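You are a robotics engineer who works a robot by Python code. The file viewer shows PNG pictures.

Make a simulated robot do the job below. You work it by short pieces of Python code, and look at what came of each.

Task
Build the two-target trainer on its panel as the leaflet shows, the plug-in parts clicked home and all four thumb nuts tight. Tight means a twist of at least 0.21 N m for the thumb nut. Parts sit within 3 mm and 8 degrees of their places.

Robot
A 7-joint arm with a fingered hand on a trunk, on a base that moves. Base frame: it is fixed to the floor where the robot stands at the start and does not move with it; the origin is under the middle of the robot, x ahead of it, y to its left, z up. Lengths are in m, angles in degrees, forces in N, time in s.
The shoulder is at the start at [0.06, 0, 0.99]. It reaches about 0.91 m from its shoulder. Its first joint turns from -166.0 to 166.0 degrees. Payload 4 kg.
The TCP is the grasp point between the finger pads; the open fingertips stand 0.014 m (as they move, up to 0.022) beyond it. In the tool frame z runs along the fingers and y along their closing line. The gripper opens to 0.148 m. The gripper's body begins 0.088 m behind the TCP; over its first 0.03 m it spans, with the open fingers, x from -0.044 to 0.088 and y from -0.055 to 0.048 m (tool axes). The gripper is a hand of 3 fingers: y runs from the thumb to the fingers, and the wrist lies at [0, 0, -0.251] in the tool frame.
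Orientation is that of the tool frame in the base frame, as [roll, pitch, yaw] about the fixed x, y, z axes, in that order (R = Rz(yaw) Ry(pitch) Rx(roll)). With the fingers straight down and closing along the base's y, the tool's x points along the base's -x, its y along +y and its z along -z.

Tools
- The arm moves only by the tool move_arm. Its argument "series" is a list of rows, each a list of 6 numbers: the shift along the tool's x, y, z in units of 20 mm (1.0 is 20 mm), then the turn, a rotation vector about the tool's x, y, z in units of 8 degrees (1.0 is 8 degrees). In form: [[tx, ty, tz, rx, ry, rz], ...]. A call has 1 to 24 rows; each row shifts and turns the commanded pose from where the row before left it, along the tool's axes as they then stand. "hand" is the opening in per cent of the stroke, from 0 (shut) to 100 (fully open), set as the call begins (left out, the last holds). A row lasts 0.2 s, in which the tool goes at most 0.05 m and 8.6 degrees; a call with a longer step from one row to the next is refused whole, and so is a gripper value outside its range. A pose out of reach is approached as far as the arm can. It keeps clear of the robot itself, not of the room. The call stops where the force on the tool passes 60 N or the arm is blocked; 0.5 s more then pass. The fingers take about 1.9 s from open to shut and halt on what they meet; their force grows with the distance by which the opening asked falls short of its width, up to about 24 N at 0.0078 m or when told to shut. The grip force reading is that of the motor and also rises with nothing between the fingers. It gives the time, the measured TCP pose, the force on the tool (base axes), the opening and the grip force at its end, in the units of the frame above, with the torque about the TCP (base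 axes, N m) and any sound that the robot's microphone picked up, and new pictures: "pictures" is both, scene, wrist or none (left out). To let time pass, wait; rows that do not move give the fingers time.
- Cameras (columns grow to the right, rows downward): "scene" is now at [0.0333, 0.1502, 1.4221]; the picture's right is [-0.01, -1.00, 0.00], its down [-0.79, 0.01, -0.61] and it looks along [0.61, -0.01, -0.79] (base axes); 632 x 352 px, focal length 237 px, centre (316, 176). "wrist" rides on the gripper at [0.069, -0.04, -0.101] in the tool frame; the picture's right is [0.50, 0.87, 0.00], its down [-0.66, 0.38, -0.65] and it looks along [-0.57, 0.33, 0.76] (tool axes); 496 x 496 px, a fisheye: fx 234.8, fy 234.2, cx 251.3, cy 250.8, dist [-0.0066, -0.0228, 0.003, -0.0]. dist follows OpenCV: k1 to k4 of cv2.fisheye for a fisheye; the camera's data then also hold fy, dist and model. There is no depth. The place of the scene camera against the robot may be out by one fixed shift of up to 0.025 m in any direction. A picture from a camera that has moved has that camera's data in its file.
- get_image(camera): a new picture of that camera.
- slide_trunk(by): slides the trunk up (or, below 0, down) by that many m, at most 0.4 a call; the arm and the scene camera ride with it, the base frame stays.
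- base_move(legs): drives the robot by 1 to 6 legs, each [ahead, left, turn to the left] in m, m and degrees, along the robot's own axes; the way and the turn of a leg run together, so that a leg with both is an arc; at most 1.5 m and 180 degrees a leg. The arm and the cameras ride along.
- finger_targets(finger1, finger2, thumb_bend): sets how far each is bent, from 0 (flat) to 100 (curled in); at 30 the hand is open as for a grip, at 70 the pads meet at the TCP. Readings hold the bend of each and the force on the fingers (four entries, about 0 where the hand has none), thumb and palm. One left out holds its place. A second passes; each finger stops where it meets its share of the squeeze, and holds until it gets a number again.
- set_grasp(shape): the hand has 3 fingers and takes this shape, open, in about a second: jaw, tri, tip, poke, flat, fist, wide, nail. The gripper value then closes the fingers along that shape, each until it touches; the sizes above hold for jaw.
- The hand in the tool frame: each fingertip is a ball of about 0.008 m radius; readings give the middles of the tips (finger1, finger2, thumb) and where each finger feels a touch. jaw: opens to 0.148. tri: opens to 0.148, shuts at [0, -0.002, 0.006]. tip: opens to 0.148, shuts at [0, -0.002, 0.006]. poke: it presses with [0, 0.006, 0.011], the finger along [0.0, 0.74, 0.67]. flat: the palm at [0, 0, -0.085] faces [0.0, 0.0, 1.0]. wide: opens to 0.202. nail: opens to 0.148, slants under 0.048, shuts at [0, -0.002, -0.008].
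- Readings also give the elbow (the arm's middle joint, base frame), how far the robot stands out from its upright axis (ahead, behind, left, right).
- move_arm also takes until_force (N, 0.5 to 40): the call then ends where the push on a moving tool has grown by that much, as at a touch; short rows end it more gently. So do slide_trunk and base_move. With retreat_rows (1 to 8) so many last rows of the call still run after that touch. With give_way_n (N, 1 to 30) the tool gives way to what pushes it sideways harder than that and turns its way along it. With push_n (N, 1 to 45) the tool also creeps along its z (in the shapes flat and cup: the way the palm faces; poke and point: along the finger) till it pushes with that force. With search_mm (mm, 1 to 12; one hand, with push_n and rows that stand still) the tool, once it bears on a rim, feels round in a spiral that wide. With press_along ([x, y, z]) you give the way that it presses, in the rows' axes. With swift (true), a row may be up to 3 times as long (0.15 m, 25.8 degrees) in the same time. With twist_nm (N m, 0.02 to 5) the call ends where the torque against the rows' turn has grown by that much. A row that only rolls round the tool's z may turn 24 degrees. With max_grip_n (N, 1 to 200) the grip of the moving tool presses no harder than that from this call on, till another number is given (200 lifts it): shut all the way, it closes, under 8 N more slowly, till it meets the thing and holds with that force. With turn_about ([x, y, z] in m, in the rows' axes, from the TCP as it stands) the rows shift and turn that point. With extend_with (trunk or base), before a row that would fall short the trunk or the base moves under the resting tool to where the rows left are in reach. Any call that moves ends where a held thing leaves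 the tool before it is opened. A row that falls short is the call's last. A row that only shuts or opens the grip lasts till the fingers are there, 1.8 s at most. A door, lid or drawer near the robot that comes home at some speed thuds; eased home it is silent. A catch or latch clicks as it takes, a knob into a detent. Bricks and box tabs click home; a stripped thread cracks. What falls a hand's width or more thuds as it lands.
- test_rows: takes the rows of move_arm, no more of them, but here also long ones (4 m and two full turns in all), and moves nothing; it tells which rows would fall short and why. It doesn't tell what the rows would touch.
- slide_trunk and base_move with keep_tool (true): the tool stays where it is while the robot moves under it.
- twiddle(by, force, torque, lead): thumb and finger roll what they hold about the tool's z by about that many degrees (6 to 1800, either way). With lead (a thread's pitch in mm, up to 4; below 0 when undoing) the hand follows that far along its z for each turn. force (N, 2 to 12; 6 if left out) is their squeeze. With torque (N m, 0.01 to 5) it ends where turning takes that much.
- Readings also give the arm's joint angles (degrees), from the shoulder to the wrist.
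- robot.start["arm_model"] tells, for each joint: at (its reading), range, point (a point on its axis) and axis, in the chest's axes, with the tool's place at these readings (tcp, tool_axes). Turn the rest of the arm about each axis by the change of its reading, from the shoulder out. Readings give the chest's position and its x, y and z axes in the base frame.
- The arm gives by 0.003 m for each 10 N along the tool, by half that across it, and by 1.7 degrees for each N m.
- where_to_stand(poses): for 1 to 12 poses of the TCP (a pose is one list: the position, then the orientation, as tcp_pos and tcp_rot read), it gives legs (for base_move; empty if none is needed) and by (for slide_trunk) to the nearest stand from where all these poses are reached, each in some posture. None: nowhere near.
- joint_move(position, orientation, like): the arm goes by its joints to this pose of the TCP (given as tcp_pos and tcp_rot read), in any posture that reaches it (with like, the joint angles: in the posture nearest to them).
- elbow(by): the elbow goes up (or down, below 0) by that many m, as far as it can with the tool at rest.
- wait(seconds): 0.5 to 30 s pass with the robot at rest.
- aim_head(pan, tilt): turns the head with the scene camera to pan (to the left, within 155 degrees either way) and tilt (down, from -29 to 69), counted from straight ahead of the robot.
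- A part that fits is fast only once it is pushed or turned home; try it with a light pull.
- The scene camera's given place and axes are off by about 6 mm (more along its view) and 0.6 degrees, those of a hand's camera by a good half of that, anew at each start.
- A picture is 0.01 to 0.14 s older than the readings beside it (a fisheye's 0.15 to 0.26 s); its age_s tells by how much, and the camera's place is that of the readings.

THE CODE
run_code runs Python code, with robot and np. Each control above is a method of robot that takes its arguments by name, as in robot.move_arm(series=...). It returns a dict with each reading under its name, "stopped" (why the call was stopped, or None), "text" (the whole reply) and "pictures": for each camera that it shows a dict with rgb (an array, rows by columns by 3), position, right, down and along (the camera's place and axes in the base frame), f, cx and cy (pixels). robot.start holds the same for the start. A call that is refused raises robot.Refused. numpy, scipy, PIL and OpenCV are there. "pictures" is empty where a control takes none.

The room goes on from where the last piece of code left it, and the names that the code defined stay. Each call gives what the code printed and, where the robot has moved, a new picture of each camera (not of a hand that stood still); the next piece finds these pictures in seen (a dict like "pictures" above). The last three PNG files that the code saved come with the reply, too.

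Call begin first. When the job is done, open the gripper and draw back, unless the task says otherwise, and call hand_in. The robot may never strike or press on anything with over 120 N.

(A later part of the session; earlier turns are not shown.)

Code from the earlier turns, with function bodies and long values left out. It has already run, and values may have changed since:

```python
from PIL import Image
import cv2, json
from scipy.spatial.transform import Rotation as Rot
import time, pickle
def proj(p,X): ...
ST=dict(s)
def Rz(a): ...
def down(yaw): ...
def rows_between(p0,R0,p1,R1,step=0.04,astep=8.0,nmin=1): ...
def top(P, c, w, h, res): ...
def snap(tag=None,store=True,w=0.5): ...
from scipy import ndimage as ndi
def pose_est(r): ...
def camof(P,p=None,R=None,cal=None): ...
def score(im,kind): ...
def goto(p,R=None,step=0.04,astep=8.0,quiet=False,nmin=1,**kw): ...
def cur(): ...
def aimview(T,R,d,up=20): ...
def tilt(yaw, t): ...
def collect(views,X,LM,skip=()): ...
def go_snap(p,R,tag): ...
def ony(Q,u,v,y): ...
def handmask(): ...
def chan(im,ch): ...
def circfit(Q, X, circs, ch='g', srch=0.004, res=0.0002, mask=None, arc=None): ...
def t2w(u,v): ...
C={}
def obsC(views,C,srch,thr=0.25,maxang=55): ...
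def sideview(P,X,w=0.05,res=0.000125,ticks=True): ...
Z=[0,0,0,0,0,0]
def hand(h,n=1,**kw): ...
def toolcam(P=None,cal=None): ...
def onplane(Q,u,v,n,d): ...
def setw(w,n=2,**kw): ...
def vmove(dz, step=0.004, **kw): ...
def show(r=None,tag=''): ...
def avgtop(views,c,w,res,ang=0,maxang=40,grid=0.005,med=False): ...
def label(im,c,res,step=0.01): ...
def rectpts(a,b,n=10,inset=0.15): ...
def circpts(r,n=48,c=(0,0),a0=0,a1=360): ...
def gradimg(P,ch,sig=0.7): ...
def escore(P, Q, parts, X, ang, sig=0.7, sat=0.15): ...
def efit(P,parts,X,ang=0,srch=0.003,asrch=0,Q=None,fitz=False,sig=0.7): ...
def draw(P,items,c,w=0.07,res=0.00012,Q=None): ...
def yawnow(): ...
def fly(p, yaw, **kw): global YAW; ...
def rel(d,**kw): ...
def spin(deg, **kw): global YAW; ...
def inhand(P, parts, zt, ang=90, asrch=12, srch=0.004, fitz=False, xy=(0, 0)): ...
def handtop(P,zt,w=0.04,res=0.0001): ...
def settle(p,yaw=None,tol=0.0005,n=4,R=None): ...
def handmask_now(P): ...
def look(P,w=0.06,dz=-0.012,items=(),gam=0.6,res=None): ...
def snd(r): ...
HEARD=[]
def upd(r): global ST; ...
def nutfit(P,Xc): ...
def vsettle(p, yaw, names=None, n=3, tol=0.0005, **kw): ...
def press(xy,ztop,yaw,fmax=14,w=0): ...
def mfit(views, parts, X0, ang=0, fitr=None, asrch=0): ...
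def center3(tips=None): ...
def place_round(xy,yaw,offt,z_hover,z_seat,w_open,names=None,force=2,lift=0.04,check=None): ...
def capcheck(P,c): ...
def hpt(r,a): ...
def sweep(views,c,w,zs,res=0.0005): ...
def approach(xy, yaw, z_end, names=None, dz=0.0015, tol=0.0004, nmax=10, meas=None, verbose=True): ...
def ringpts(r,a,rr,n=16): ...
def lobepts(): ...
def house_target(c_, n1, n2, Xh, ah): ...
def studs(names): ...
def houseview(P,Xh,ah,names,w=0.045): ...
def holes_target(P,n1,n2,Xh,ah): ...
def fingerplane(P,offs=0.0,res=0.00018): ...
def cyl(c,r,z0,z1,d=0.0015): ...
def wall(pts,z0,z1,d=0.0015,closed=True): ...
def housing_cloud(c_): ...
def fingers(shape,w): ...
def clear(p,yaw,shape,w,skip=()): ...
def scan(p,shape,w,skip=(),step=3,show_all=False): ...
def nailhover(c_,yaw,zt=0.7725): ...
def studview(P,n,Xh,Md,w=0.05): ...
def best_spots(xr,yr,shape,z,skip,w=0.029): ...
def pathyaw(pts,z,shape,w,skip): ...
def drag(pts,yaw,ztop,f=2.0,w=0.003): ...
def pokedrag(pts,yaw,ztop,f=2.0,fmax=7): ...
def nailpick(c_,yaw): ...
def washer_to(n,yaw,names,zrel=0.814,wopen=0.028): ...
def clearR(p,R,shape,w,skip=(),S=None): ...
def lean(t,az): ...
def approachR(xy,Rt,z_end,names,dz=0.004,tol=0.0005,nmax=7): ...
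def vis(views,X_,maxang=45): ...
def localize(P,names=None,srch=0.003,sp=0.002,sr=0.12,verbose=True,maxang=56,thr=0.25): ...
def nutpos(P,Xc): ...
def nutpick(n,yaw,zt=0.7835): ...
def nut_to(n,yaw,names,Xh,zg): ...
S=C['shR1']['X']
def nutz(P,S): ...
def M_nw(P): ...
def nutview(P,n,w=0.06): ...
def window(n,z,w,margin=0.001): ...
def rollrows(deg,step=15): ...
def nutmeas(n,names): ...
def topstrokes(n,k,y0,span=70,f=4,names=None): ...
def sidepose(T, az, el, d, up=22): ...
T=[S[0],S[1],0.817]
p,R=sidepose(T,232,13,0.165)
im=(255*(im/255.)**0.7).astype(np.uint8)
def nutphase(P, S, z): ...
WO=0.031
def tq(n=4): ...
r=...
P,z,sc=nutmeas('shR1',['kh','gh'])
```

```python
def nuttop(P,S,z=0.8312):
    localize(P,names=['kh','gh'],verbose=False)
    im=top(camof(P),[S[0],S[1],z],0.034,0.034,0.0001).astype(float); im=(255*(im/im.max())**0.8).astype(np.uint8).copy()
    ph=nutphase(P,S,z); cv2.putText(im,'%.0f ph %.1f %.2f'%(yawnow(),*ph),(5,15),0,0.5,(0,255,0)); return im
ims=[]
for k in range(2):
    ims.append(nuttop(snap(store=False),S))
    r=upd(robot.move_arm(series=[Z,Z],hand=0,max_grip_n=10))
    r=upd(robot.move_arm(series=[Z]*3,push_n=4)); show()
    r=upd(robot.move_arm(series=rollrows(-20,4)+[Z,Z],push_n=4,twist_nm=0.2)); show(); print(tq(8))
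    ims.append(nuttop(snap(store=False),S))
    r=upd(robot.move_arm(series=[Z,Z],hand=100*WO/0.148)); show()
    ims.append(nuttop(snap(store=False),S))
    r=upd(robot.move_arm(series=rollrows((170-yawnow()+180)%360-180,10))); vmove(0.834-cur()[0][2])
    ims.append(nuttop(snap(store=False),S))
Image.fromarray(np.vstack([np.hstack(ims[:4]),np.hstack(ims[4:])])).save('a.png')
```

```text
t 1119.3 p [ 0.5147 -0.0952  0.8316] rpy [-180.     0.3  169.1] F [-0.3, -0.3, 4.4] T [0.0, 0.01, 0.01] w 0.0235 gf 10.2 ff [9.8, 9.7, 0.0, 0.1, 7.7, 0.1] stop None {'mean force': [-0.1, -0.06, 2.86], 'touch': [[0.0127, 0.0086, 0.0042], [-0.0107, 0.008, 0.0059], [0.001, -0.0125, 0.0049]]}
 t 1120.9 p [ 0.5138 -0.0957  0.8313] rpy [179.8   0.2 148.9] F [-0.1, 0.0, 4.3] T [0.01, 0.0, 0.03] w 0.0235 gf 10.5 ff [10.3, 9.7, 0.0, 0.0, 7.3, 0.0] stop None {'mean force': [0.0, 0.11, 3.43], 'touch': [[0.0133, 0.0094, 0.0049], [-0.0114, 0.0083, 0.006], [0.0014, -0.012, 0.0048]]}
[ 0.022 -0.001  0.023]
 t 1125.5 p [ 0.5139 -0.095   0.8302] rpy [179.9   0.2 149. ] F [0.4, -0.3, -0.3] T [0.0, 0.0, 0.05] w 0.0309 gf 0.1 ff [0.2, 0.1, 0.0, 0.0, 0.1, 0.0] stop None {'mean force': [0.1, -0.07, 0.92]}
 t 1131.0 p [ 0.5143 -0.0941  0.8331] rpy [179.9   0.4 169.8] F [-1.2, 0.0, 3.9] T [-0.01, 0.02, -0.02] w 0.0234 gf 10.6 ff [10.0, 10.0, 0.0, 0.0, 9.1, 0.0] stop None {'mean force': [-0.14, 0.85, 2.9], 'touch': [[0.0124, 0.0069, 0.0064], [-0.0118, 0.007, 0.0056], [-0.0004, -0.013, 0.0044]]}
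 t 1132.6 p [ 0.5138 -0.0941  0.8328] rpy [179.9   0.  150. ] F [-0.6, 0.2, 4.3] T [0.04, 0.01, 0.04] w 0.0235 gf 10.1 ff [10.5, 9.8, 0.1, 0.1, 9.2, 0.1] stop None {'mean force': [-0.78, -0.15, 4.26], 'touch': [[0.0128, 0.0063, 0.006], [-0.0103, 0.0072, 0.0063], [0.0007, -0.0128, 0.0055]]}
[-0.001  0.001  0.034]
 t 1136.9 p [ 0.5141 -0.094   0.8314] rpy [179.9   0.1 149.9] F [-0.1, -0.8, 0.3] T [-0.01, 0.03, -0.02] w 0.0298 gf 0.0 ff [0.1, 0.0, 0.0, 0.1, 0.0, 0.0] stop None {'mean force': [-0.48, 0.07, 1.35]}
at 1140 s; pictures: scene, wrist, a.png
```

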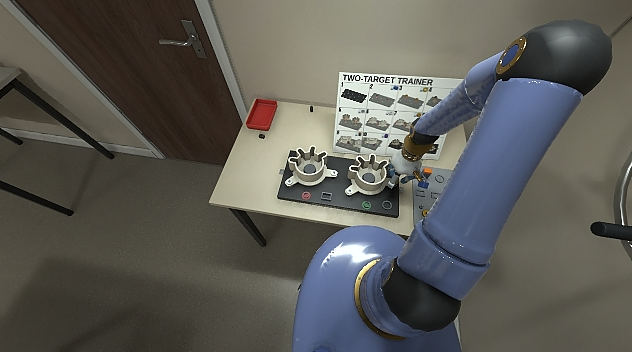

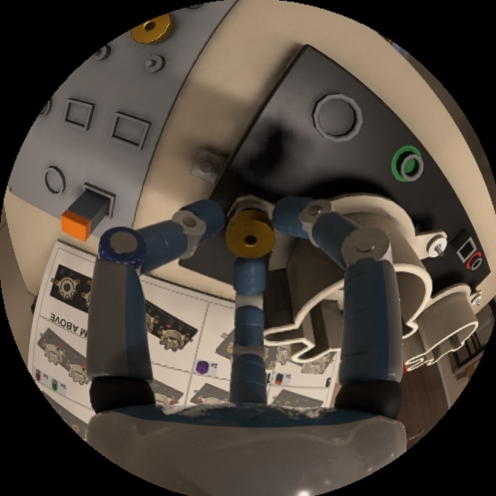

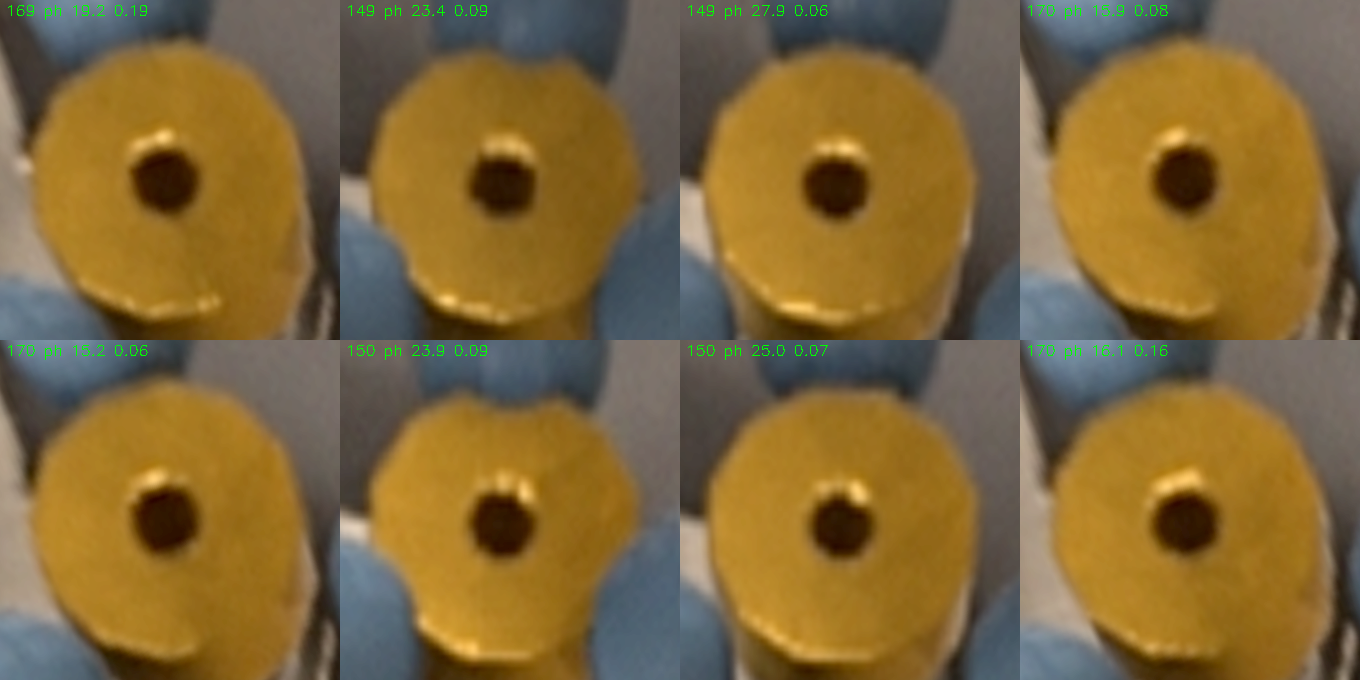

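```python
def recenter(n,yaw,z,names,tol=0.0006,nmax=4):
    S=C[n]['X']; tgt=np.array([*(S[:2]-Rz(yaw)[:2,:2]@[0.0002,-0.0005]),z])
    for i in range(nmax):
        P=snap(store=False); o=localize(P,names=names,verbose=False); pm,Rm=o if o else cur(); e=tgt-pm
        if (np.abs(e[:2]).max()<tol and abs(e[2])<0.0008) or i==nmax-1: break
        p0,R0=cur(); Rn=down(yaw)@Rm.T@R0 if Rot.from_matrix(Rm.T@down(yaw)).magnitude()>np.radians(0.4) else R0
        upd(robot.move_arm(series=rows_between(p0,R0,p0+e,Rn,0.002)))
    return P,e
def linkhit(r): return [t for t in (r.get('touch') or []) if t is not None and t[2]<-0.004]
def stroke(y0,y1,grip=10,twist=0.12,wo=0.031,step=6):
    r=upd(robot.move_arm(series=[Z],hand=0,max_grip_n=grip))
    r=upd(robot.move_arm(series=rollrows((y1-yawnow()+180)%360-180,step)+[Z],twist_nm=twist))
    info=dict(y=round(yawnow()%360,1),T=r['torque'][2],F=r['force'],stop=r['stopped'],hit=linkhit(r),w=r['width'],ff=r['finger forces'])
    r=upd(robot.move_arm(series=[Z],hand=100*wo/0.148))
    info['hit2']=linkhit(r)
    r=upd(robot.move_arm(series=rollrows((y0-yawnow()+180)%360-180,12)))
    info['hit3']=linkhit(r)
    return info
def rundown(n,y0,y1,names,blocks=4,k=8,wo=0.031,dzg=0.003,twist=0.12):
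    S=C[n]['X']; tot=0
    for b in range(blocks):
        P,z,sc=nutmeas(n,names)
        P,e=recenter(n,y0,z+dzg-0.0005,names)
        T=[]
        for i in range(k):
            s_=stroke(y0,y1,wo=wo,twist=twist); T.append(s_['T']); tot+=y0-s_['y']
            if s_['stop'] or s_['hit'] or s_['hit2'] or s_['hit3'] or np.linalg.norm(s_['F'])>6:
                print('  event',s_)
                if s_['stop'] or np.linalg.norm(s_['F'])>6: print('top',z,'turned',tot,T); return s_
        print('top %.4f sc %.2f err %s turned %.0f T %.3f t %.0f'%(z,sc,np.round(e*1000,1),tot,np.mean(T),ST['t']),np.round(ST['elbow'],2))
t0=time.time()
rundown('shR1',170,151,['kh','gh'],blocks=4); print(time.time()-t0)
P,z,sc=nutmeas('shR1',['kh','gh']); Image.fromarray(nutview(P,'shR1',0.06)).save('a.png')
```

```text
top 0.8314 sc 1.13 err [-0.2  0.5 -0.2] turned 151 T 0.015 t 1178 [ 0.36 -0.09  1.37]
top 0.8312 sc 1.13 err [ 0.1 -0.3  0.2] turned 303 T 0.021 t 1216 [ 0.36 -0.1   1.37]
top 0.8310 sc 1.11 err [-0.4  0.2  0.3] turned 454 T 0.011 t 1256 [ 0.36 -0.1   1.37]
top 0.8302 sc 1.17 err [ 0.4  0.3 -0.7] turned 606 T 0.015 t 1292 [ 0.36 -0.1   1.37]
173.61522269248962
nut top 0.83 1.21
at 1293 s; pictures: scene, wrist, a.png
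```

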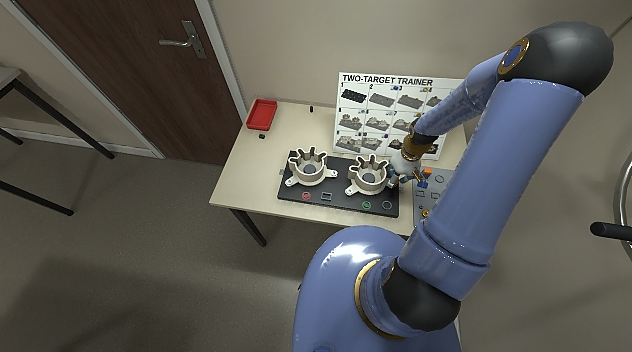

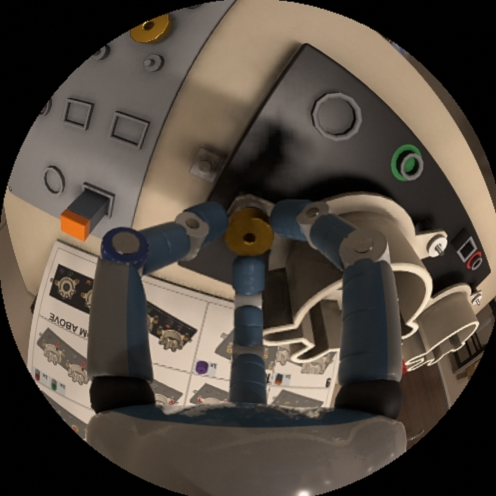

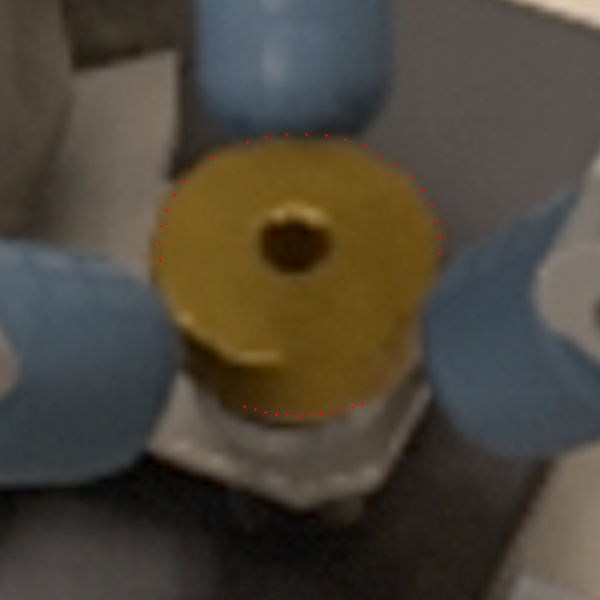

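```python
s_=rundown('shR1',169,151,['kh','gh'],blocks=7)
P,z,sc=nutmeas('shR1',['kh','gh']); Image.fromarray(nutview(P,'shR1',0.06)).save('a.png')
```

```text
top 0.8302 sc 1.20 err [0.2 0.4 0.1] turned 144 T 0.037 t 1329 [ 0.36 -0.09  1.37]
top 0.8290 sc 1.18 err [ 0.1 -0.1 -0.4] turned 286 T 0.029 t 1364 [ 0.36 -0.09  1.37]
top 0.8288 sc 1.21 err [-0.3 -0.6 -0.2] turned 430 T 0.029 t 1401 [ 0.36 -0.09  1.37]
top 0.8286 sc 1.23 err [ 0.2 -0.4 -0.5] turned 573 T 0.039 t 1437 [ 0.36 -0.1   1.37]
top 0.8284 sc 1.24 err [-0.1  0.4 -0.4] turned 717 T 0.030 t 1470 [ 0.36 -0.09  1.37]
  event {'y': np.float64(151.0), 'T': 0.07, 'F': [3.3, -0.4, -0.3], 'stop': 'stopped in row 5: the torque grew by the amount asked; the commanded pose is now the measured one', 'hit': [], 'w': 0.0235, 'ff': [9.0, 10.4, 0.1, 0.1, 9.2, 0.1], 'hit2': [], 'hit3': []}
top 0.8277999999999989 turned 860.4000000000001 [0.0, 0.02, 0.03, 0.06, 0.04, 0.09, 0.13, 0.07]
nut top 0.8278 1.23
at 1507 s; pictures: scene, wrist, a.png
```

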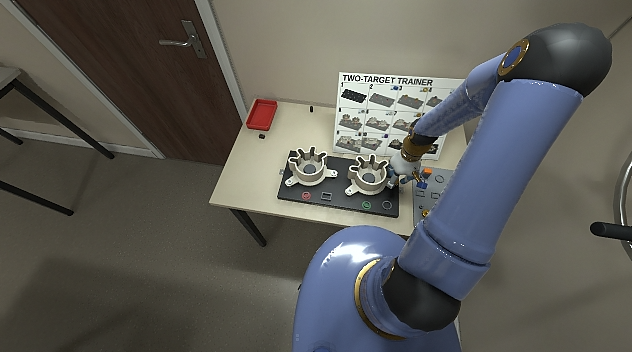

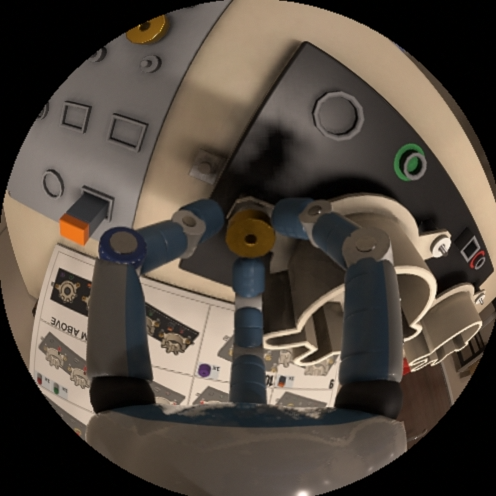

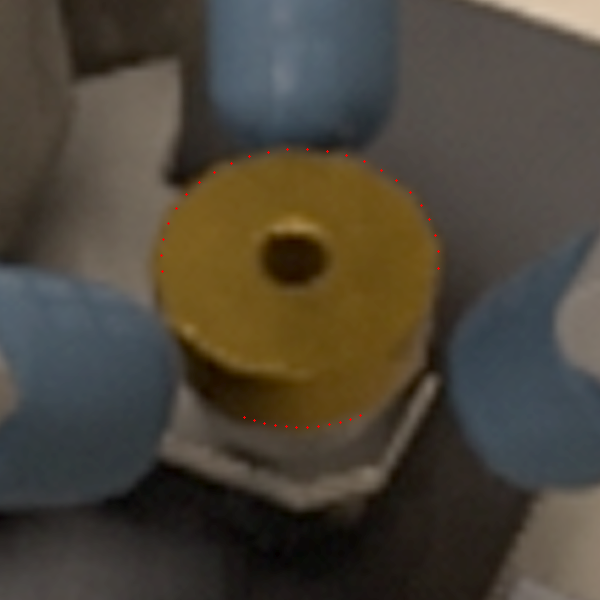

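```python
def tz(n=5):
    return float(np.mean([upd(robot.move_arm(series=[Z]))['torque'][2] for _ in range(n)]))
def tighten(n,y0,y1,names,goal=0.29,grip=22,step=3,nst=8,wo=0.031,dzg=0.0015):
    best=0
    for k in range(nst):
        P,z,sc=nutmeas(n,names); recenter(n,y0,z+dzg,names)
        tfree=tz(6)
        upd(robot.move_arm(series=[Z,Z],hand=0,max_grip_n=grip)); log=[]; done=False
        for i in range(int(round((y0-y1)/step))):
            r=upd(robot.move_arm(series=rollrows(-step,step)+[Z],twist_nm=0.25)); t=tz(4)
            log.append((round(yawnow()%360,1),round(t,3)))
            if linkhit(r) or np.linalg.norm(r['force'])>8: print('  contact',linkhit(r),r['force']); break
            if t>goal:
                t=tz(8); log.append(('hold',round(t,3)))
                if t>goal-0.01: done=True; break
        best=max(best,t)
        print('top %.4f free %.3f'%(z,tfree),log,np.round(ST['finger forces'],0),ST['force'])
        upd(robot.move_arm(series=[Z],hand=100*wo/0.148))
        upd(robot.move_arm(series=rollrows((y0-yawnow()+180)%360-180,12)))
        if done: return t
    return -best
print(tighten('shR1',167,152,['kh','gh'],nst=5))
```

```text
top 0.8278 free 0.000 [(np.float64(164.4), 0.008), (np.float64(161.5), 0.048), (np.float64(158.3), 0.125), (np.float64(155.5), 0.145), (np.float64(152.4), 0.13)] [20. 19.  0.  0. 19.  0.] [-0.4, 0.6, 0.4]
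top 0.8280 free 0.007 [(np.float64(163.9), 0.118), (np.float64(161.0), 0.033), (np.float64(157.8), -0.045), (np.float64(154.6), -0.062), (np.float64(152.0), -0.015)] [19. 14.  0.  0. 22.  0.] [2.3, 1.3, 0.5]
top 0.8278 free 0.007 [(np.float64(164.3), 0.05), (np.float64(161.5), 0.11), (np.float64(158.2), 0.14), (np.float64(155.6), 0.145), (np.float64(152.4), 0.175)] [20. 22.  0.  0. 16.  0.] [-1.5, -1.9, 0.4]
top 0.8280 free -0.012 [(np.float64(164.4), 0.13), (np.float64(161.4), 0.177), (np.float64(158.4), 0.188), (np.float64(155.4), 0.193), (np.float64(152.4), 0.198)] [21. 18.  0.  0. 16.  0.] [-0.4, -0.4, 0.1]
top 0.8276 free -0.018 [(np.float64(163.9), 0.01), (np.float64(161.0), 0.09), (np.float64(158.4), 0.195), (np.float64(155.0), 0.225), (np.float64(152.5), 0.222)] [18. 18.  0.  0. 19.  0.] [-0.6, -0.6, 0.9]
-0.22249999999999998
at 1593 s; pictures: scene, wrist
```

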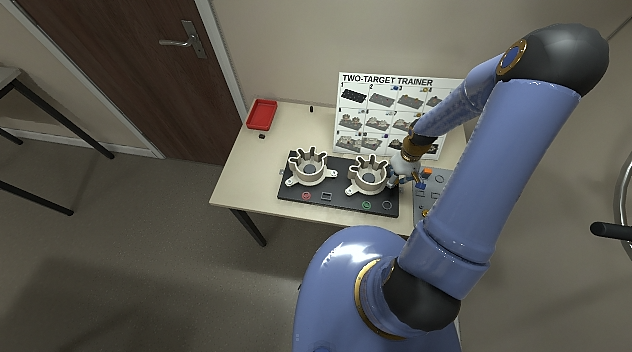

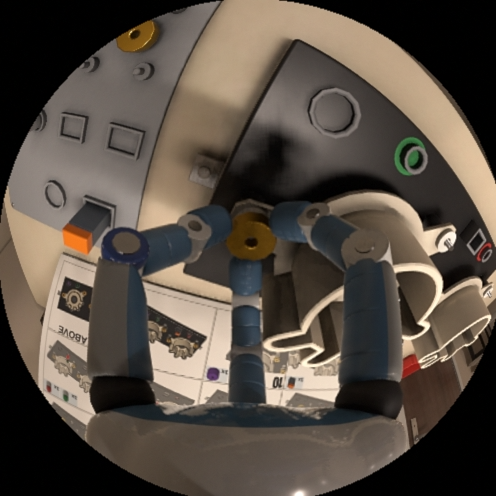

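```python
import inspect
print(cur(), yawnow())
```

```text
(array([ 0.5146, -0.0944,  0.8297]), array([[-0.9732,  0.2299, -0.0052],
       [ 0.2299,  0.9732, -0.0018],
       [ 0.0047, -0.0029, -1.    ]])) 166.70970027379195
at 1593 s; pictures: none, as the robot has not moved
```

```python
YAW=yawnow()%360
r=tighten('shR1',167,152,['kh','gh'],goal=0.29,nst=5); print(r); show()
```

```text
top 0.8278 free -0.040 [(np.float64(163.8), 0.048), (np.float64(161.1), 0.143), (np.float64(157.7), 0.177), (np.float64(154.8), 0.015), (np.float64(151.8), 0.028)] [20. 16.  0.  0. 21.  0.] [2.9, 2.8, 0.6]
top 0.8274 free -0.055 [(np.float64(163.9), 0.01), (np.float64(161.1), 0.065), (np.float64(158.5), 0.17), (np.float64(155.0), 0.107), (np.float64(152.1), 0.005)] [16. 17.  0.  0. 21.  0.] [4.3, 0.2, 0.4]
top 0.8276 free -0.080 [(np.float64(164.3), 0.012), (np.float64(161.5), 0.062), (np.float64(158.7), 0.13), (np.float64(155.0), 0.052), (np.float64(152.4), 0.0)] [14. 18.  0.  0. 21.  0.] [6.2, -1.0, 0.1]
top 0.8272 free -0.058 [(np.float64(164.1), -0.008), (np.float64(161.0), 0.03), (np.float64(158.1), 0.138), (np.float64(154.9), 0.105), (np.float64(151.9), -0.043)] [16. 18.  0.  0. 20.  0.] [6.6, 0.1, -1.0]
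  contact [] [8.1, 1.2, 0.0]
top 0.8276 free -0.112 [(np.float64(164.2), -0.015), (np.float64(161.2), 0.002), (np.float64(158.2), 0.103)] [18. 26.  0.  0.  9.  0.] [7.7, 0.9, 0.2]
-0.10250000000000001
 t 1695.2 p [ 0.512  -0.0939  0.829 ] rpy [-179.4   -0.3  166.5] F [2.4, -0.9, 0.6] T [-0.04, -0.01, -0.03] w 0.03 gf 0.1 ff [0.1, 2.4, 0.0, 0.0, 0.0, 0.1] stop None {'touch': [None, [-0.0137, 0.0103, 0.0057], None]}
at 1695 s; pictures: scene, wrist
```

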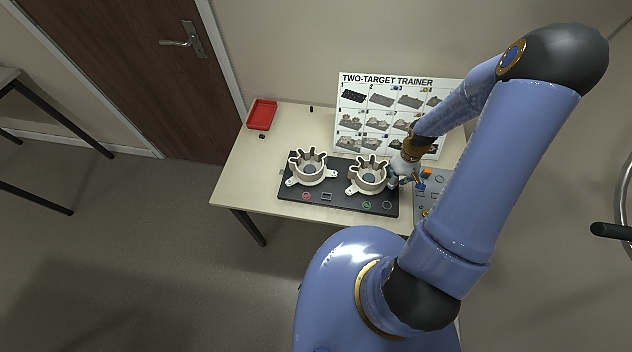

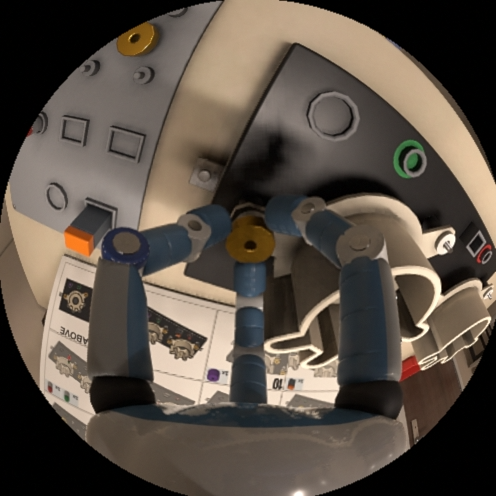

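```python
P=snap(store=False); print(localize(P,names=['kh','gh'])); print(cur()[0]); print(center3())
p0,R0=cur(); upd(robot.move_arm(series=rows_between(p0,R0,p0+[0.002,0,0],R0,0.001))); show()
vmove(0.012,0.003); show()
for i in range(3):
    r=upd(robot.wait(seconds=1)); print(r['force'],r['torque'])
P=snap(store=False); print(localize(P,names=['kh','gh'])); print(cur()[0]); print(nutmeas('shR1',['kh','gh'])[1:])
Image.fromarray(P['wrist']['rgb'][150:330,160:340] if 'wrist' in P else P['rgb'][150:330,160:340]).resize((900,900),Image.BICUBIC).save('a.png')
```

```text
loc d(mm) [ 0.55 -0.18 -0.13] rot [-0.   -0.   -0.01] {'kh': [0.0, -0.0], 'gh': [-0.0, 0.0]}
(array([ 0.5126, -0.0947,  0.8288]), array([[-0.9729,  0.2309, -0.0075],
       [ 0.231 ,  0.9729, -0.0076],
       [ 0.0055, -0.0091, -0.9999]]))
[ 0.512  -0.0945  0.829 ]
(array([-0.0004,  0.0028]), np.float64(0.02109470392212449))
 t 1696.6 p [ 0.5139 -0.095   0.8292] rpy [-179.4   -0.3  166.6] F [3.3, -2.0, -0.2] T [0.02, -0.01, -0.04] w 0.0296 gf 0.1 ff [0.4, 4.4, 0.0, 0.0, 0.8, 0.0] stop None {'touch': [[0.0132, 0.0064, 0.0057], [-0.0121, 0.0107, 0.0048], [-0.0003, -0.011, 0.0022]]}
 t 1697.9 p [ 0.5124 -0.0938  0.8415] rpy [-179.5   -0.4  166.5] F [-1.4, -0.2, 0.7] T [0.01, 0.0, 0.0] w 0.0287 gf 0.0 ff [0.0, 0.0, 0.1, 0.0, 0.0, 0.0] stop None {}
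[-1.1, 0.4, 0.1] [0.04, 0.03, -0.01]
[-0.3, 0.4, 0.3] [0.01, -0.03, 0.01]
[-0.1, 0.3, 0.6] [0.01, 0.02, 0.01]
loc d(mm) [ 0.17 -0.66 -0.44] rot [-0.02 -0.01  0.  ] {'kh': [0.0, 0.0], 'gh': [-0.1, -0.0]}
(array([ 0.5132, -0.0947,  0.8413]), array([[-0.9727,  0.232 , -0.0086],
       [ 0.2321,  0.9727, -0.0075],
       [ 0.0066, -0.0093, -0.9999]]))
[ 0.513  -0.094   0.8418]
(np.float64(0.8277999999999989), np.float64(1.29231162548502))
at 1702 s; pictures: scene, wrist, a.png
```

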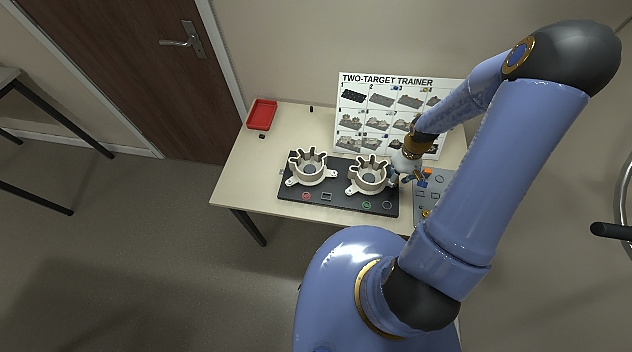

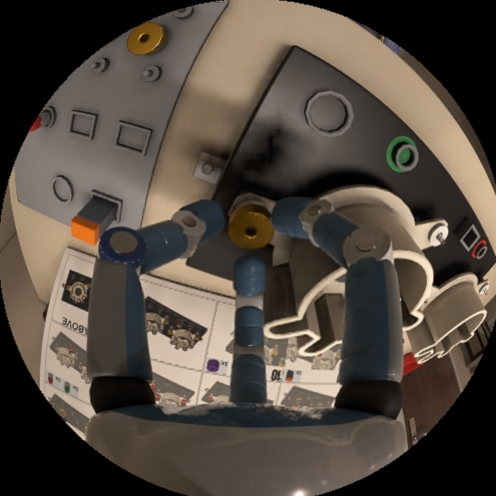

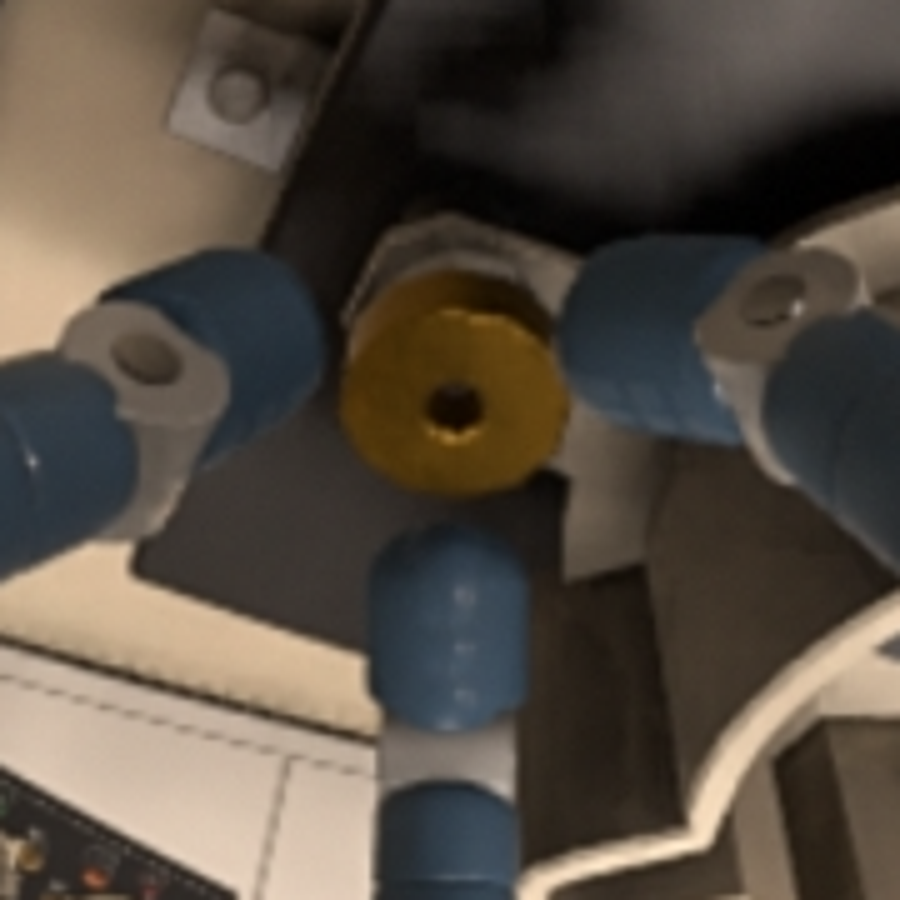

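```python
print(HEARD)
setw(0.033); show(); print(center3())
S=C['shR1']['X']; yaw=163
fly([0.5140,-0.094,0.845],yaw)
P=approachR(S[:2]-Rz(yaw)[:2,:2]@[0.0,-0.0015],down(yaw),0.8315,['kh','gh'],tol=0.0004,nmax=10,dz=0.002); show(); print(center3())
Image.fromarray(nutview(P,'shR1')).save('a.png')
print(ST['text'])
```

```text
[(263.4, 'snap')]
 t 1702.5 p [ 0.513  -0.094   0.8418] rpy [-179.5   -0.4  166.6] F [1.0, 0.6, -0.4] T [0.02, -0.02, 0.0] w 0.0329 gf 0.1 ff [0.0, 0.0, 0.0, 0.0, 0.1, 0.0] stop None {'mean force': [-0.57, 0.12, 0.56]}
(array([-0.0005, -0.0005]), np.float64(0.02444356757597479))
  appr [ 0.56 -0.05] h 12.6 [-0.12, -0.03, -0.14] [0. 0. 0. 0. 0. 0.]
  appr [0.13 0.16] h 6.7 [-0.15, -0.2, 0.19] [0.  0.1 0.  0.  0.  0. ]
  appr [0.09 0.04] h 4.2 [0.0, -0.04, -0.3] [0.1 0.  0.  0.1 0.1 0. ]
  appr [0.06 0.06] h 2.0 [-0.14, 0.0, -0.33] [0.  0.  0.1 0.1 0.1 0. ]
  appr [-0.63 -0.03] h -0.1 [0.0, 0.02, -0.16] [0.  0.1 0.1 0.  0.  0. ]
  appr [-0.65 -0.05] h -0.1 [-0.11, -0.06, -0.24] [0.  0.  0.1 0.1 0.1 0.1]
  appr [0.79 0.1 ] h -0.2 [0.12, -0.18, 0.03] [0.1 0.1 0.1 0.  0.  0. ]
  appr [0.83 0.08] h -0.2 [-0.1, -0.42, 0.39] [0.  0.  0.1 0.  0.  0. ]
  appr [-0.77 -0.11] h -0.2 [0.05, 0.07, -0.18] [0.  0.1 0.1 0.  0.  0. ]
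  appr [0.11 0.03] h -0.1 [0.05, 0.09, 0.1] [0.1 0.1 0.1 0.  0.  0.1]
 t 1713.4 p [ 0.5146 -0.0946  0.832 ] rpy [179.9   0.  163.1] F [-0.3, -0.3, -0.1] T [0.0, -0.02, 0.0] w 0.0331 gf 0.1 ff [0.1, 0.1, 0.1, 0.0, 0.0, 0.1] stop None {'mean force': [0.05, 0.09, 0.1]}
(array([-0.0005, -0.0005]), np.float64(0.02444356757597479))
nut top 0.8278 1.24
t: 1713.4
tcp_pos: [0.5152, -0.096, 0.8329]
tcp_rot: [179.9, 0.0, 163.1]
force: [-0.3, -0.3, -0.1]
mean force: [0.05, 0.09, 0.1]
torque: [0.0, -0.02, 0.0]
width: 0.0331
gripper_force: 0.1
shape: tip
bend: [61.0, 61.0, 61.0]
finger forces: [0.1, 0.1, 0.1, 0.0, 0.0, 0.1]
fingertips: [[0.0208, 0.0116, 0.0056], [-0.021, 0.0128, 0.0062], [-0.0005, -0.0249, 0.0065]]
joint angles: [28.9, 40.1, 14.5, 120.6, -25.2, 22.1, -67.3]
elbow: [0.3609, -0.0966, 1.3707]
trunk travel left (down, up): [-0.57, 0.02]
robot x, y, heading: [0.0856, 0.0192, -0.2]
stands out: [0.496, 0.325, 0.329, 0.274]
chest position: [0.0831, 0.0164, 1.1352]
chest axes: [[1.0, -0.0014, -0.0001], [0.0014, 1.0, 0.0], [0.0001, 0.0, 1.0]]
head pan, tilt: [0.0, 60.0]
at 1713 s; pictures: scene, wrist, a.png
```

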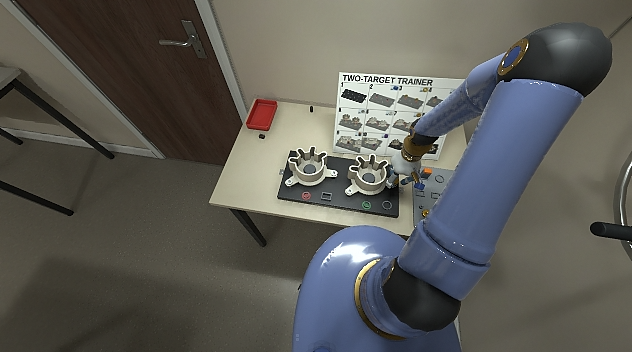

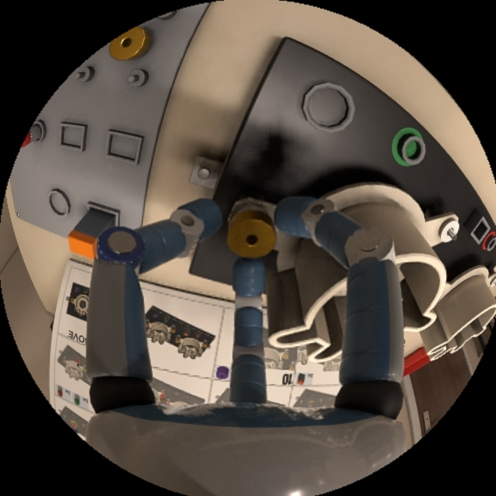

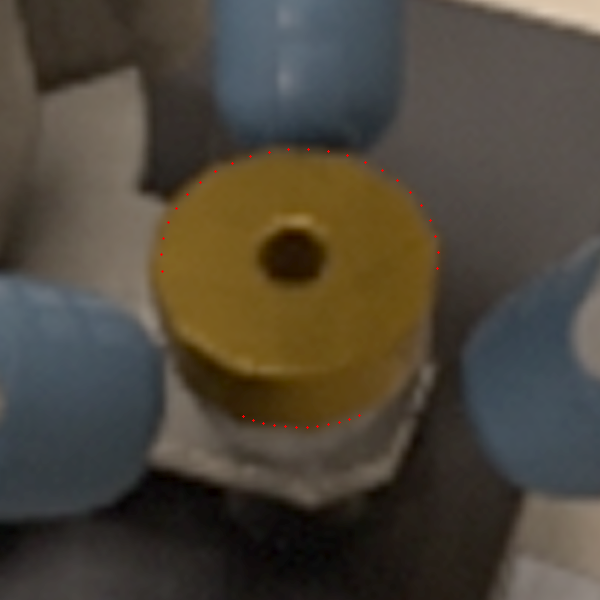

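```python
def avg(n=5):
    rs=[upd(robot.move_arm(series=[Z])) for _ in range(n)]
    return np.mean([r['force'] for r in rs],0),np.mean([r['torque'] for r in rs],0),np.mean([r['fingertips'] for r in rs],0),np.mean([r['finger forces'] for r in rs],0),rs[-1]
def logline(n=4):
    F,T,tp,ff,r=avg(n); c,rad=center3(tp)
    print('y %.1f F %s T %s ff %s c %s r %.1f'%(yawnow()%360,np.round(F,1),np.round(T,3),np.round(ff[[0,1,4]],1),np.round(c*1000,1),rad*1000),[None if t is None else np.round(np.array(t)*1000,1).tolist() for t in r.get('touch',[])],np.round(np.degrees(np.arctan2(tp[:,1]-c[1],tp[:,0]-c[0])),1),r['joint angles'][-1])
    return F,T,r
logline()
vmove(-0.002,0.001); logline()
r=upd(robot.move_arm(series=[Z,Z],hand=0,max_grip_n=22)); logline(); logline()
for i in range(9):
    r=upd(robot.move_arm(series=rollrows(-1.5,1.5))); print('   moving',r['torque'],r['stopped'])
    F,T,r=logline()
    if T[2]>0.3 or np.linalg.norm(F)>8 or linkhit(r): break
```

```text
y 163.1 F [ 0.3 -0.4 -0.4] T [ 0.005 -0.012 -0.01 ] ff [0. 0. 0.] c [-0.5 -0.5] r 24.4 [] [ 29.6 147.2 -90.1] -67.3
y 163.1 F [0.3 0.3 0.8] T [ 0.005 -0.002 -0.015] ff [0.  0.  0.1] c [-0.5 -0.5] r 24.4 [] [ 29.6 147.2 -90.1] -67.0
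y 162.9 F [-0.4  0.3  0. ] T [ 0.02  -0.025 -0.08 ] ff [19.1 20.6 18.9] c [1.  1.4] r 18.5 [[12.9, 7.5, 4.1], [-12.4, 6.7, 5.6], [-0.6, -13.1, 5.2]] [ 29.7 157.5 -92.7] -67.0
y 162.7 F [ 0.8  0.1 -0.4] T [ 0.008 -0.045 -0.092] ff [19.2 20.7 18.8] c [1.  1.4] r 18.5 [[13.3, 6.9, 4.0], [-11.1, 6.7, 6.1], [-1.6, -11.6, 5.6]] [ 29.7 157.5 -92.7] -66.8
   moving [0.04, -0.03, -0.06] None
y 161.1 F [ 2.7  0.1 -0.1] T [ 0.002 -0.038 -0.065] ff [19.2 20.4 18. ] c [0.2 1.3] r 18.3 [[13.1, 6.5, 5.5], [-11.8, 8.2, 6.6], [-0.7, -11.9, 5.0]] [ 25.8 150.7 -90.3] -65.8
   moving [0.0, -0.07, 0.0] None
y 160.0 F [ 2.3 -0.8  0.5] T [ 0.018 -0.042 -0.038] ff [19.2 20.6 17.4] c [0.2 1.4] r 18.4 [[13.2, 6.4, 5.7], [-11.3, 7.0, 6.3], [1.2, -11.4, 5.6]] [ 25.9 150.9 -90.4] -65.1
   moving [0.01, -0.07, 0.03] None
y 158.8 F [ 2.2  0.4 -0.1] T [ 0.032 -0.038  0.038] ff [19.2 20.6 17. ] c [0.4 1.4] r 18.4 [[12.7, 7.8, 4.8], [-12.3, 8.1, 5.5], [0.4, -12.1, 4.4]] [ 26.3 151.3 -90.8] -64.2
   moving [0.01, -0.04, 0.09] None
y 157.0 F [3.  0.2 0.1] T [ 0.025 -0.055  0.08 ] ff [18.8 20.8 16.9] c [0.6 1.6] r 18.6 [[11.7, 7.5, 5.2], [-11.5, 8.1, 5.3], [0.2, -11.9, 5.2]] [ 25.7 151.9 -91.5] -63.1
   moving [0.01, -0.09, 0.11] None
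y 155.8 F [ 2.8  0.5 -0.4] T [ 0.008 -0.062  0.132] ff [18.8 21.2 17.1] c [0.2 1.3] r 18.3 [[12.2, 6.9, 5.8], [-12.4, 8.6, 5.4], [0.0, -12.0, 4.6]] [ 27.6 150.6 -90.2] -62.2
   moving [0.02, -0.04, 0.17] None
y 154.1 F [2.3 0.5 0.3] T [ 0.02  -0.068  0.192] ff [18.8 21.5 17.7] c [0.2 1.3] r 18.3 [[11.8, 8.0, 4.8], [-12.1, 7.7, 6.0], [0.5, -12.2, 5.4]] [ 27.6 150.6 -90.2] -61.1
   moving [0.01, -0.09, 0.25] None
y 152.9 F [ 3.   0.3 -2. ] T [-0.002 -0.053  0.208] ff [18.4 21.2 18.6] c [0.2 1.3] r 18.3 [[11.9, 7.8, 4.7], [-12.4, 8.1, 6.0], [-0.3, -11.7, 4.9]] [ 27.6 150.6 -90.2] -60.4
   moving [-0.01, -0.04, 0.21] None
y 151.3 F [ 2.6 -0.1 -3. ] T [ 0.    -0.038  0.23 ] ff [18.1 21.1 19. ] c [0.2 1.3] r 18.3 [[11.8, 7.8, 4.8], [-12.2, 7.8, 6.3], [-0.3, -11.3, 5.1]] [ 27.6 150.6 -90.2] -59.3
   moving [0.03, -0.03, 0.22] None
y 149.7 F [ 2.8 -0.3 -0.2] T [ 0.    -0.04   0.232] ff [18.2 21.4 19.4] c [0.2 1.3] r 18.3 [[11.5, 8.8, 5.3], [-12.4, 6.7, 5.4], [-0.2, -12.5, 5.0]] [ 27.6 150.6 -90.2] -58.2
at 1738 s; pictures: scene, wrist
```

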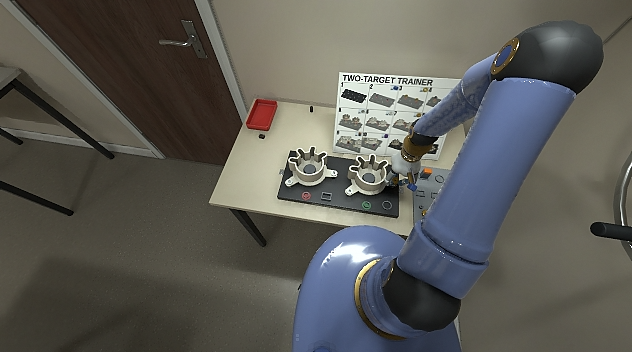

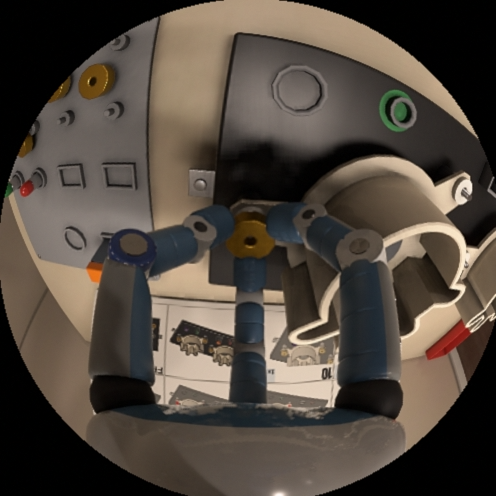

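```python
for i in range(3):
    r=upd(robot.move_arm(series=rollrows(-1.5,1.5))); print('   moving',r['torque'],r['stopped'])
    F,T,r=logline(6)
    if T[2]>0.3 or np.linalg.norm(F)>6 or linkhit(r): break
logline(8)
```

```text
moving [0.0, -0.02, 0.22] None
y 148.6 F [ 1.1  2.5 -0. ] T [ 0.027 -0.038  0.225] ff [19.4 21.1 18.7] c [0.2 1.3] r 18.3 [[12.3, 7.5, 5.3], [-11.7, 6.9, 6.5], [0.2, -12.3, 4.7]] [ 27.6 150.6 -90.2] -57.5
   moving [-0.01, 0.01, 0.26] None
y 147.0 F [-0.2  0.8  0.3] T [ 0.012 -0.007  0.225] ff [19.1 20.9 20. ] c [0.9 1.5] r 18.6 [[11.8, 7.1, 5.1], [-11.5, 7.3, 5.1], [-0.2, -12.4, 4.4]] [ 27.1 156.3 -92.4] -56.4
   moving [0.02, -0.04, 0.28] None
y 145.4 F [-0.3  0.1  0.2] T [ 0.013 -0.03   0.252] ff [20.  20.8 20.6] c [0.4 1.3] r 18.3 [[13.2, 7.1, 5.3], [-11.8, 7.6, 6.1], [-0.9, -12.6, 4.7]] [ 23.4 154.9 -91.1] -55.4
y 145.4 F [-0.4 -0.3  0.2] T [ 0.021 -0.028  0.265] ff [19.8 20.9 20.5] c [0.4 1.3] r 18.3 [[12.9, 6.8, 5.0], [-11.7, 6.3, 6.2], [-0.2, -13.2, 5.4]] [ 23.4 154.9 -91.1] -55.5
at 1747 s; pictures: scene, wrist
```

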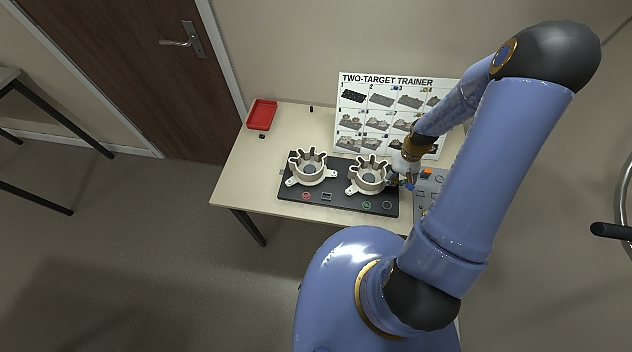

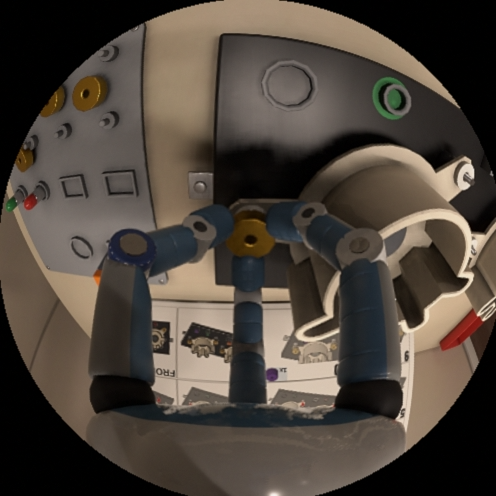

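```python
for i in range(3):
    r=upd(robot.move_arm(series=rollrows(-1.5,1.5))); print('   moving',r['torque'],r['stopped'])
    F,T,r=logline(6)
    if T[2]>0.3 or np.linalg.norm(F)>3.5 or linkhit(r): break
logline(8)
for i in range(6):
    r=upd(robot.move_arm(series=rollrows(2,2)))
    F,T,r=logline(3)
    if T[2]<0.04: break
```

```text
moving [0.12, -0.13, 0.44] None
y 144.2 F [-1.   0.1 -0.6] T [ 0.133 -0.135  0.447] ff [25.3 21.2 18.8] c [0.4 1.3] r 18.3 [[12.6, 7.2, 4.7], [-12.2, 6.1, 5.9], [-0.4, -12.2, 4.5]] [ 23.4 154.9 -91.1] -54.6
y 144.1 F [-1.4 -0.5 -0.3] T [ 0.13  -0.14   0.481] ff [26.2 21.4 18.4] c [0.4 1.3] r 18.3 [[13.1, 7.2, 5.3], [-12.4, 6.5, 5.6], [1.0, -12.7, 4.6]] [ 23.4 154.9 -91.1] -54.6
y 145.8 F [-1.2  0.2 -0.6] T [ 0.083 -0.053  0.36 ] ff [22.3 21.4 17.3] c [0.2 1.1] r 18.1 [[12.3, 7.7, 5.0], [-11.2, 6.3, 5.5], [0.3, -12.5, 4.8]] [ 31.7 154.2 -90.4] -55.7
y 147.5 F [-0.7  1.   0.1] T [ 0.02  -0.007  0.123] ff [19.  20.7 17.8] c [0.5 1.1] r 18.1 [[11.4, 8.4, 4.9], [-12.3, 5.3, 5.7], [-0.3, -12.5, 5.4]] [ 32.5 158.  -91.2] -56.3
y 149.3 F [-0.5  1.6 -0.3] T [ 0.02  0.01 -0.04] ff [14.2 15.  13.1] c [0.4 0.4] r 18.5 [[11.2, 8.0, 4.6], [-12.0, 6.2, 5.9], [0.0, -13.5, 5.7]] [ 32.3 153.3 -91.2] -57.4
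at 1759 s; pictures: scene, wrist
```

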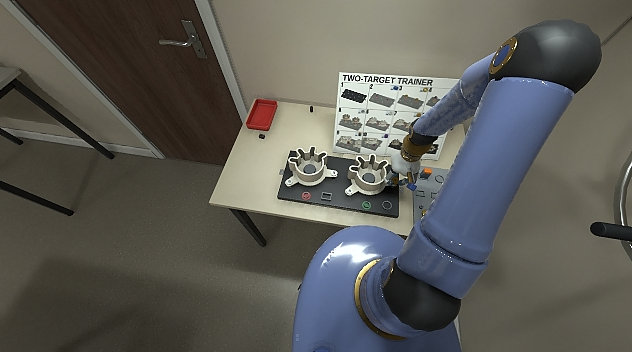

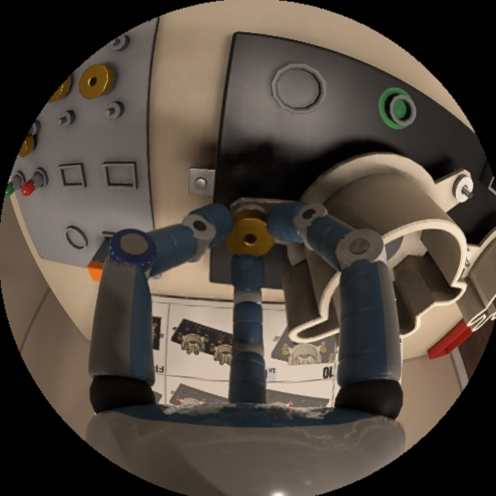

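```python
def cen(n,yaw,z,names,oy=-0.0012,tol=0.0006,nmax=6):
    S=C[n]['X']; tgt=np.array([*(S[:2]-Rz(yaw)[:2,:2]@[0.0,oy]),z])
    for i in range(nmax):
        P=snap(store=False); o=localize(P,names=names,verbose=False); pm,Rm=o if o else cur(); e=tgt-pm
        if (np.abs(e[:2]).max()<tol and abs(e[2])<0.0008) or i==nmax-1: break
        p0,R0=cur(); Rn=down(yaw)@Rm.T@R0 if Rot.from_matrix(Rm.T@down(yaw)).magnitude()>np.radians(0.4) else R0
        upd(robot.move_arm(series=rows_between(p0,R0,p0+e*0.8,Rn,0.002)))
    return P,e
def rollto(y,step=6,**kw): return upd(robot.move_arm(series=rollrows((y-yawnow()+180)%360-180,step),**kw))
def tstroke(y1,grip,step=3,n=4,goal=0.31,quiet=False):
    r=upd(robot.move_arm(series=[Z,Z],hand=0,max_grip_n=grip)); F0,T0,tp,ff0,r=avg(3); log=[(round(yawnow()%360,1),round(T0[2],3))]
    while yawnow()%360>y1+0.7:
        d=min(step,yawnow()%360-y1); r=upd(robot.move_arm(series=rollrows(-d,1.5))); F,T,tp,ff,r=avg(n)
        log.append((round(yawnow()%360,1),round(T[2],3)))
        if not quiet: print('  y %.1f F %s T %s ff %s'%(yawnow()%360,np.round(F,1),np.round(T,3),np.round(ff[[0,1,4]],1)))
        if T[2]>goal or np.linalg.norm(F)>7 or linkhit(r) or np.abs(T[:2]).max()>0.11: break
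    return [(float(a),float(b)) for a,b in log]
setw(0.031); logline(2); rollto(160); setw(0.034); logline(2); rollto(168); P,e=cen('shR1',168,0.830,['kh','gh']); print(e); logline(3)
print(tstroke(148,14))
```

```text
y 149.3 F [-0.3  0.6  0.6] T [ 0.03  -0.015 -0.035] ff [0. 0. 0.] c [ 0.4 -0. ] r 23.0 [] [ 31.1 151.8 -90.6] -57.5
y 160.0 F [ 0.2  0.1 -0.1] T [ 0.005 -0.005 -0.005] ff [0. 0. 0.] c [0.1 0.2] r 25.1 [] [ 28.9 152.1 -89.7] -64.6
[ 0.0004 -0.0003  0.0004]
y 168.0 F [-0.6 -0.  -0.1] T [-0.003 -0.007 -0.   ] ff [0. 0. 0.] c [0.1 0.2] r 25.1 [] [ 28.9 152.1 -89.7] -70.6
  y 165.4 F [-0.  -0.6 -0.2] T [-0.008  0.002  0.075] ff [13.9 13.  11.8]
  y 162.5 F [-1.  -2.3 -0.3] T [-0.01   0.     0.085] ff [13.6 13.1 11.5]
  y 159.3 F [-1.5 -2.9 -0.2] T [-0.008 -0.008  0.132] ff [13.7 13.8 10.5]
  y 156.4 F [-3.3 -0.9 -0.1] T [-0.01   0.022  0.155] ff [15.4 13.7  9.9]
  y 153.1 F [ 0.1  0.7 -0.1] T [0.008 0.022 0.045] ff [12.  10.7 13.2]
  y 150.3 F [3.1 2.7 0.5] T [0.008 0.01  0.   ] ff [13.8 10.6 14.4]
  y 147.8 F [2.5 3.1 0.3] T [ 0.028 -0.005  0.017] ff [13.4 10.  14. ]
[(168.1, 0.04), (165.4, 0.075), (162.5, 0.085), (159.3, 0.132), (156.4, 0.155), (153.1, 0.045), (150.3, 0.0), (147.8, 0.017)]
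at 1783 s; pictures: scene, wrist
```

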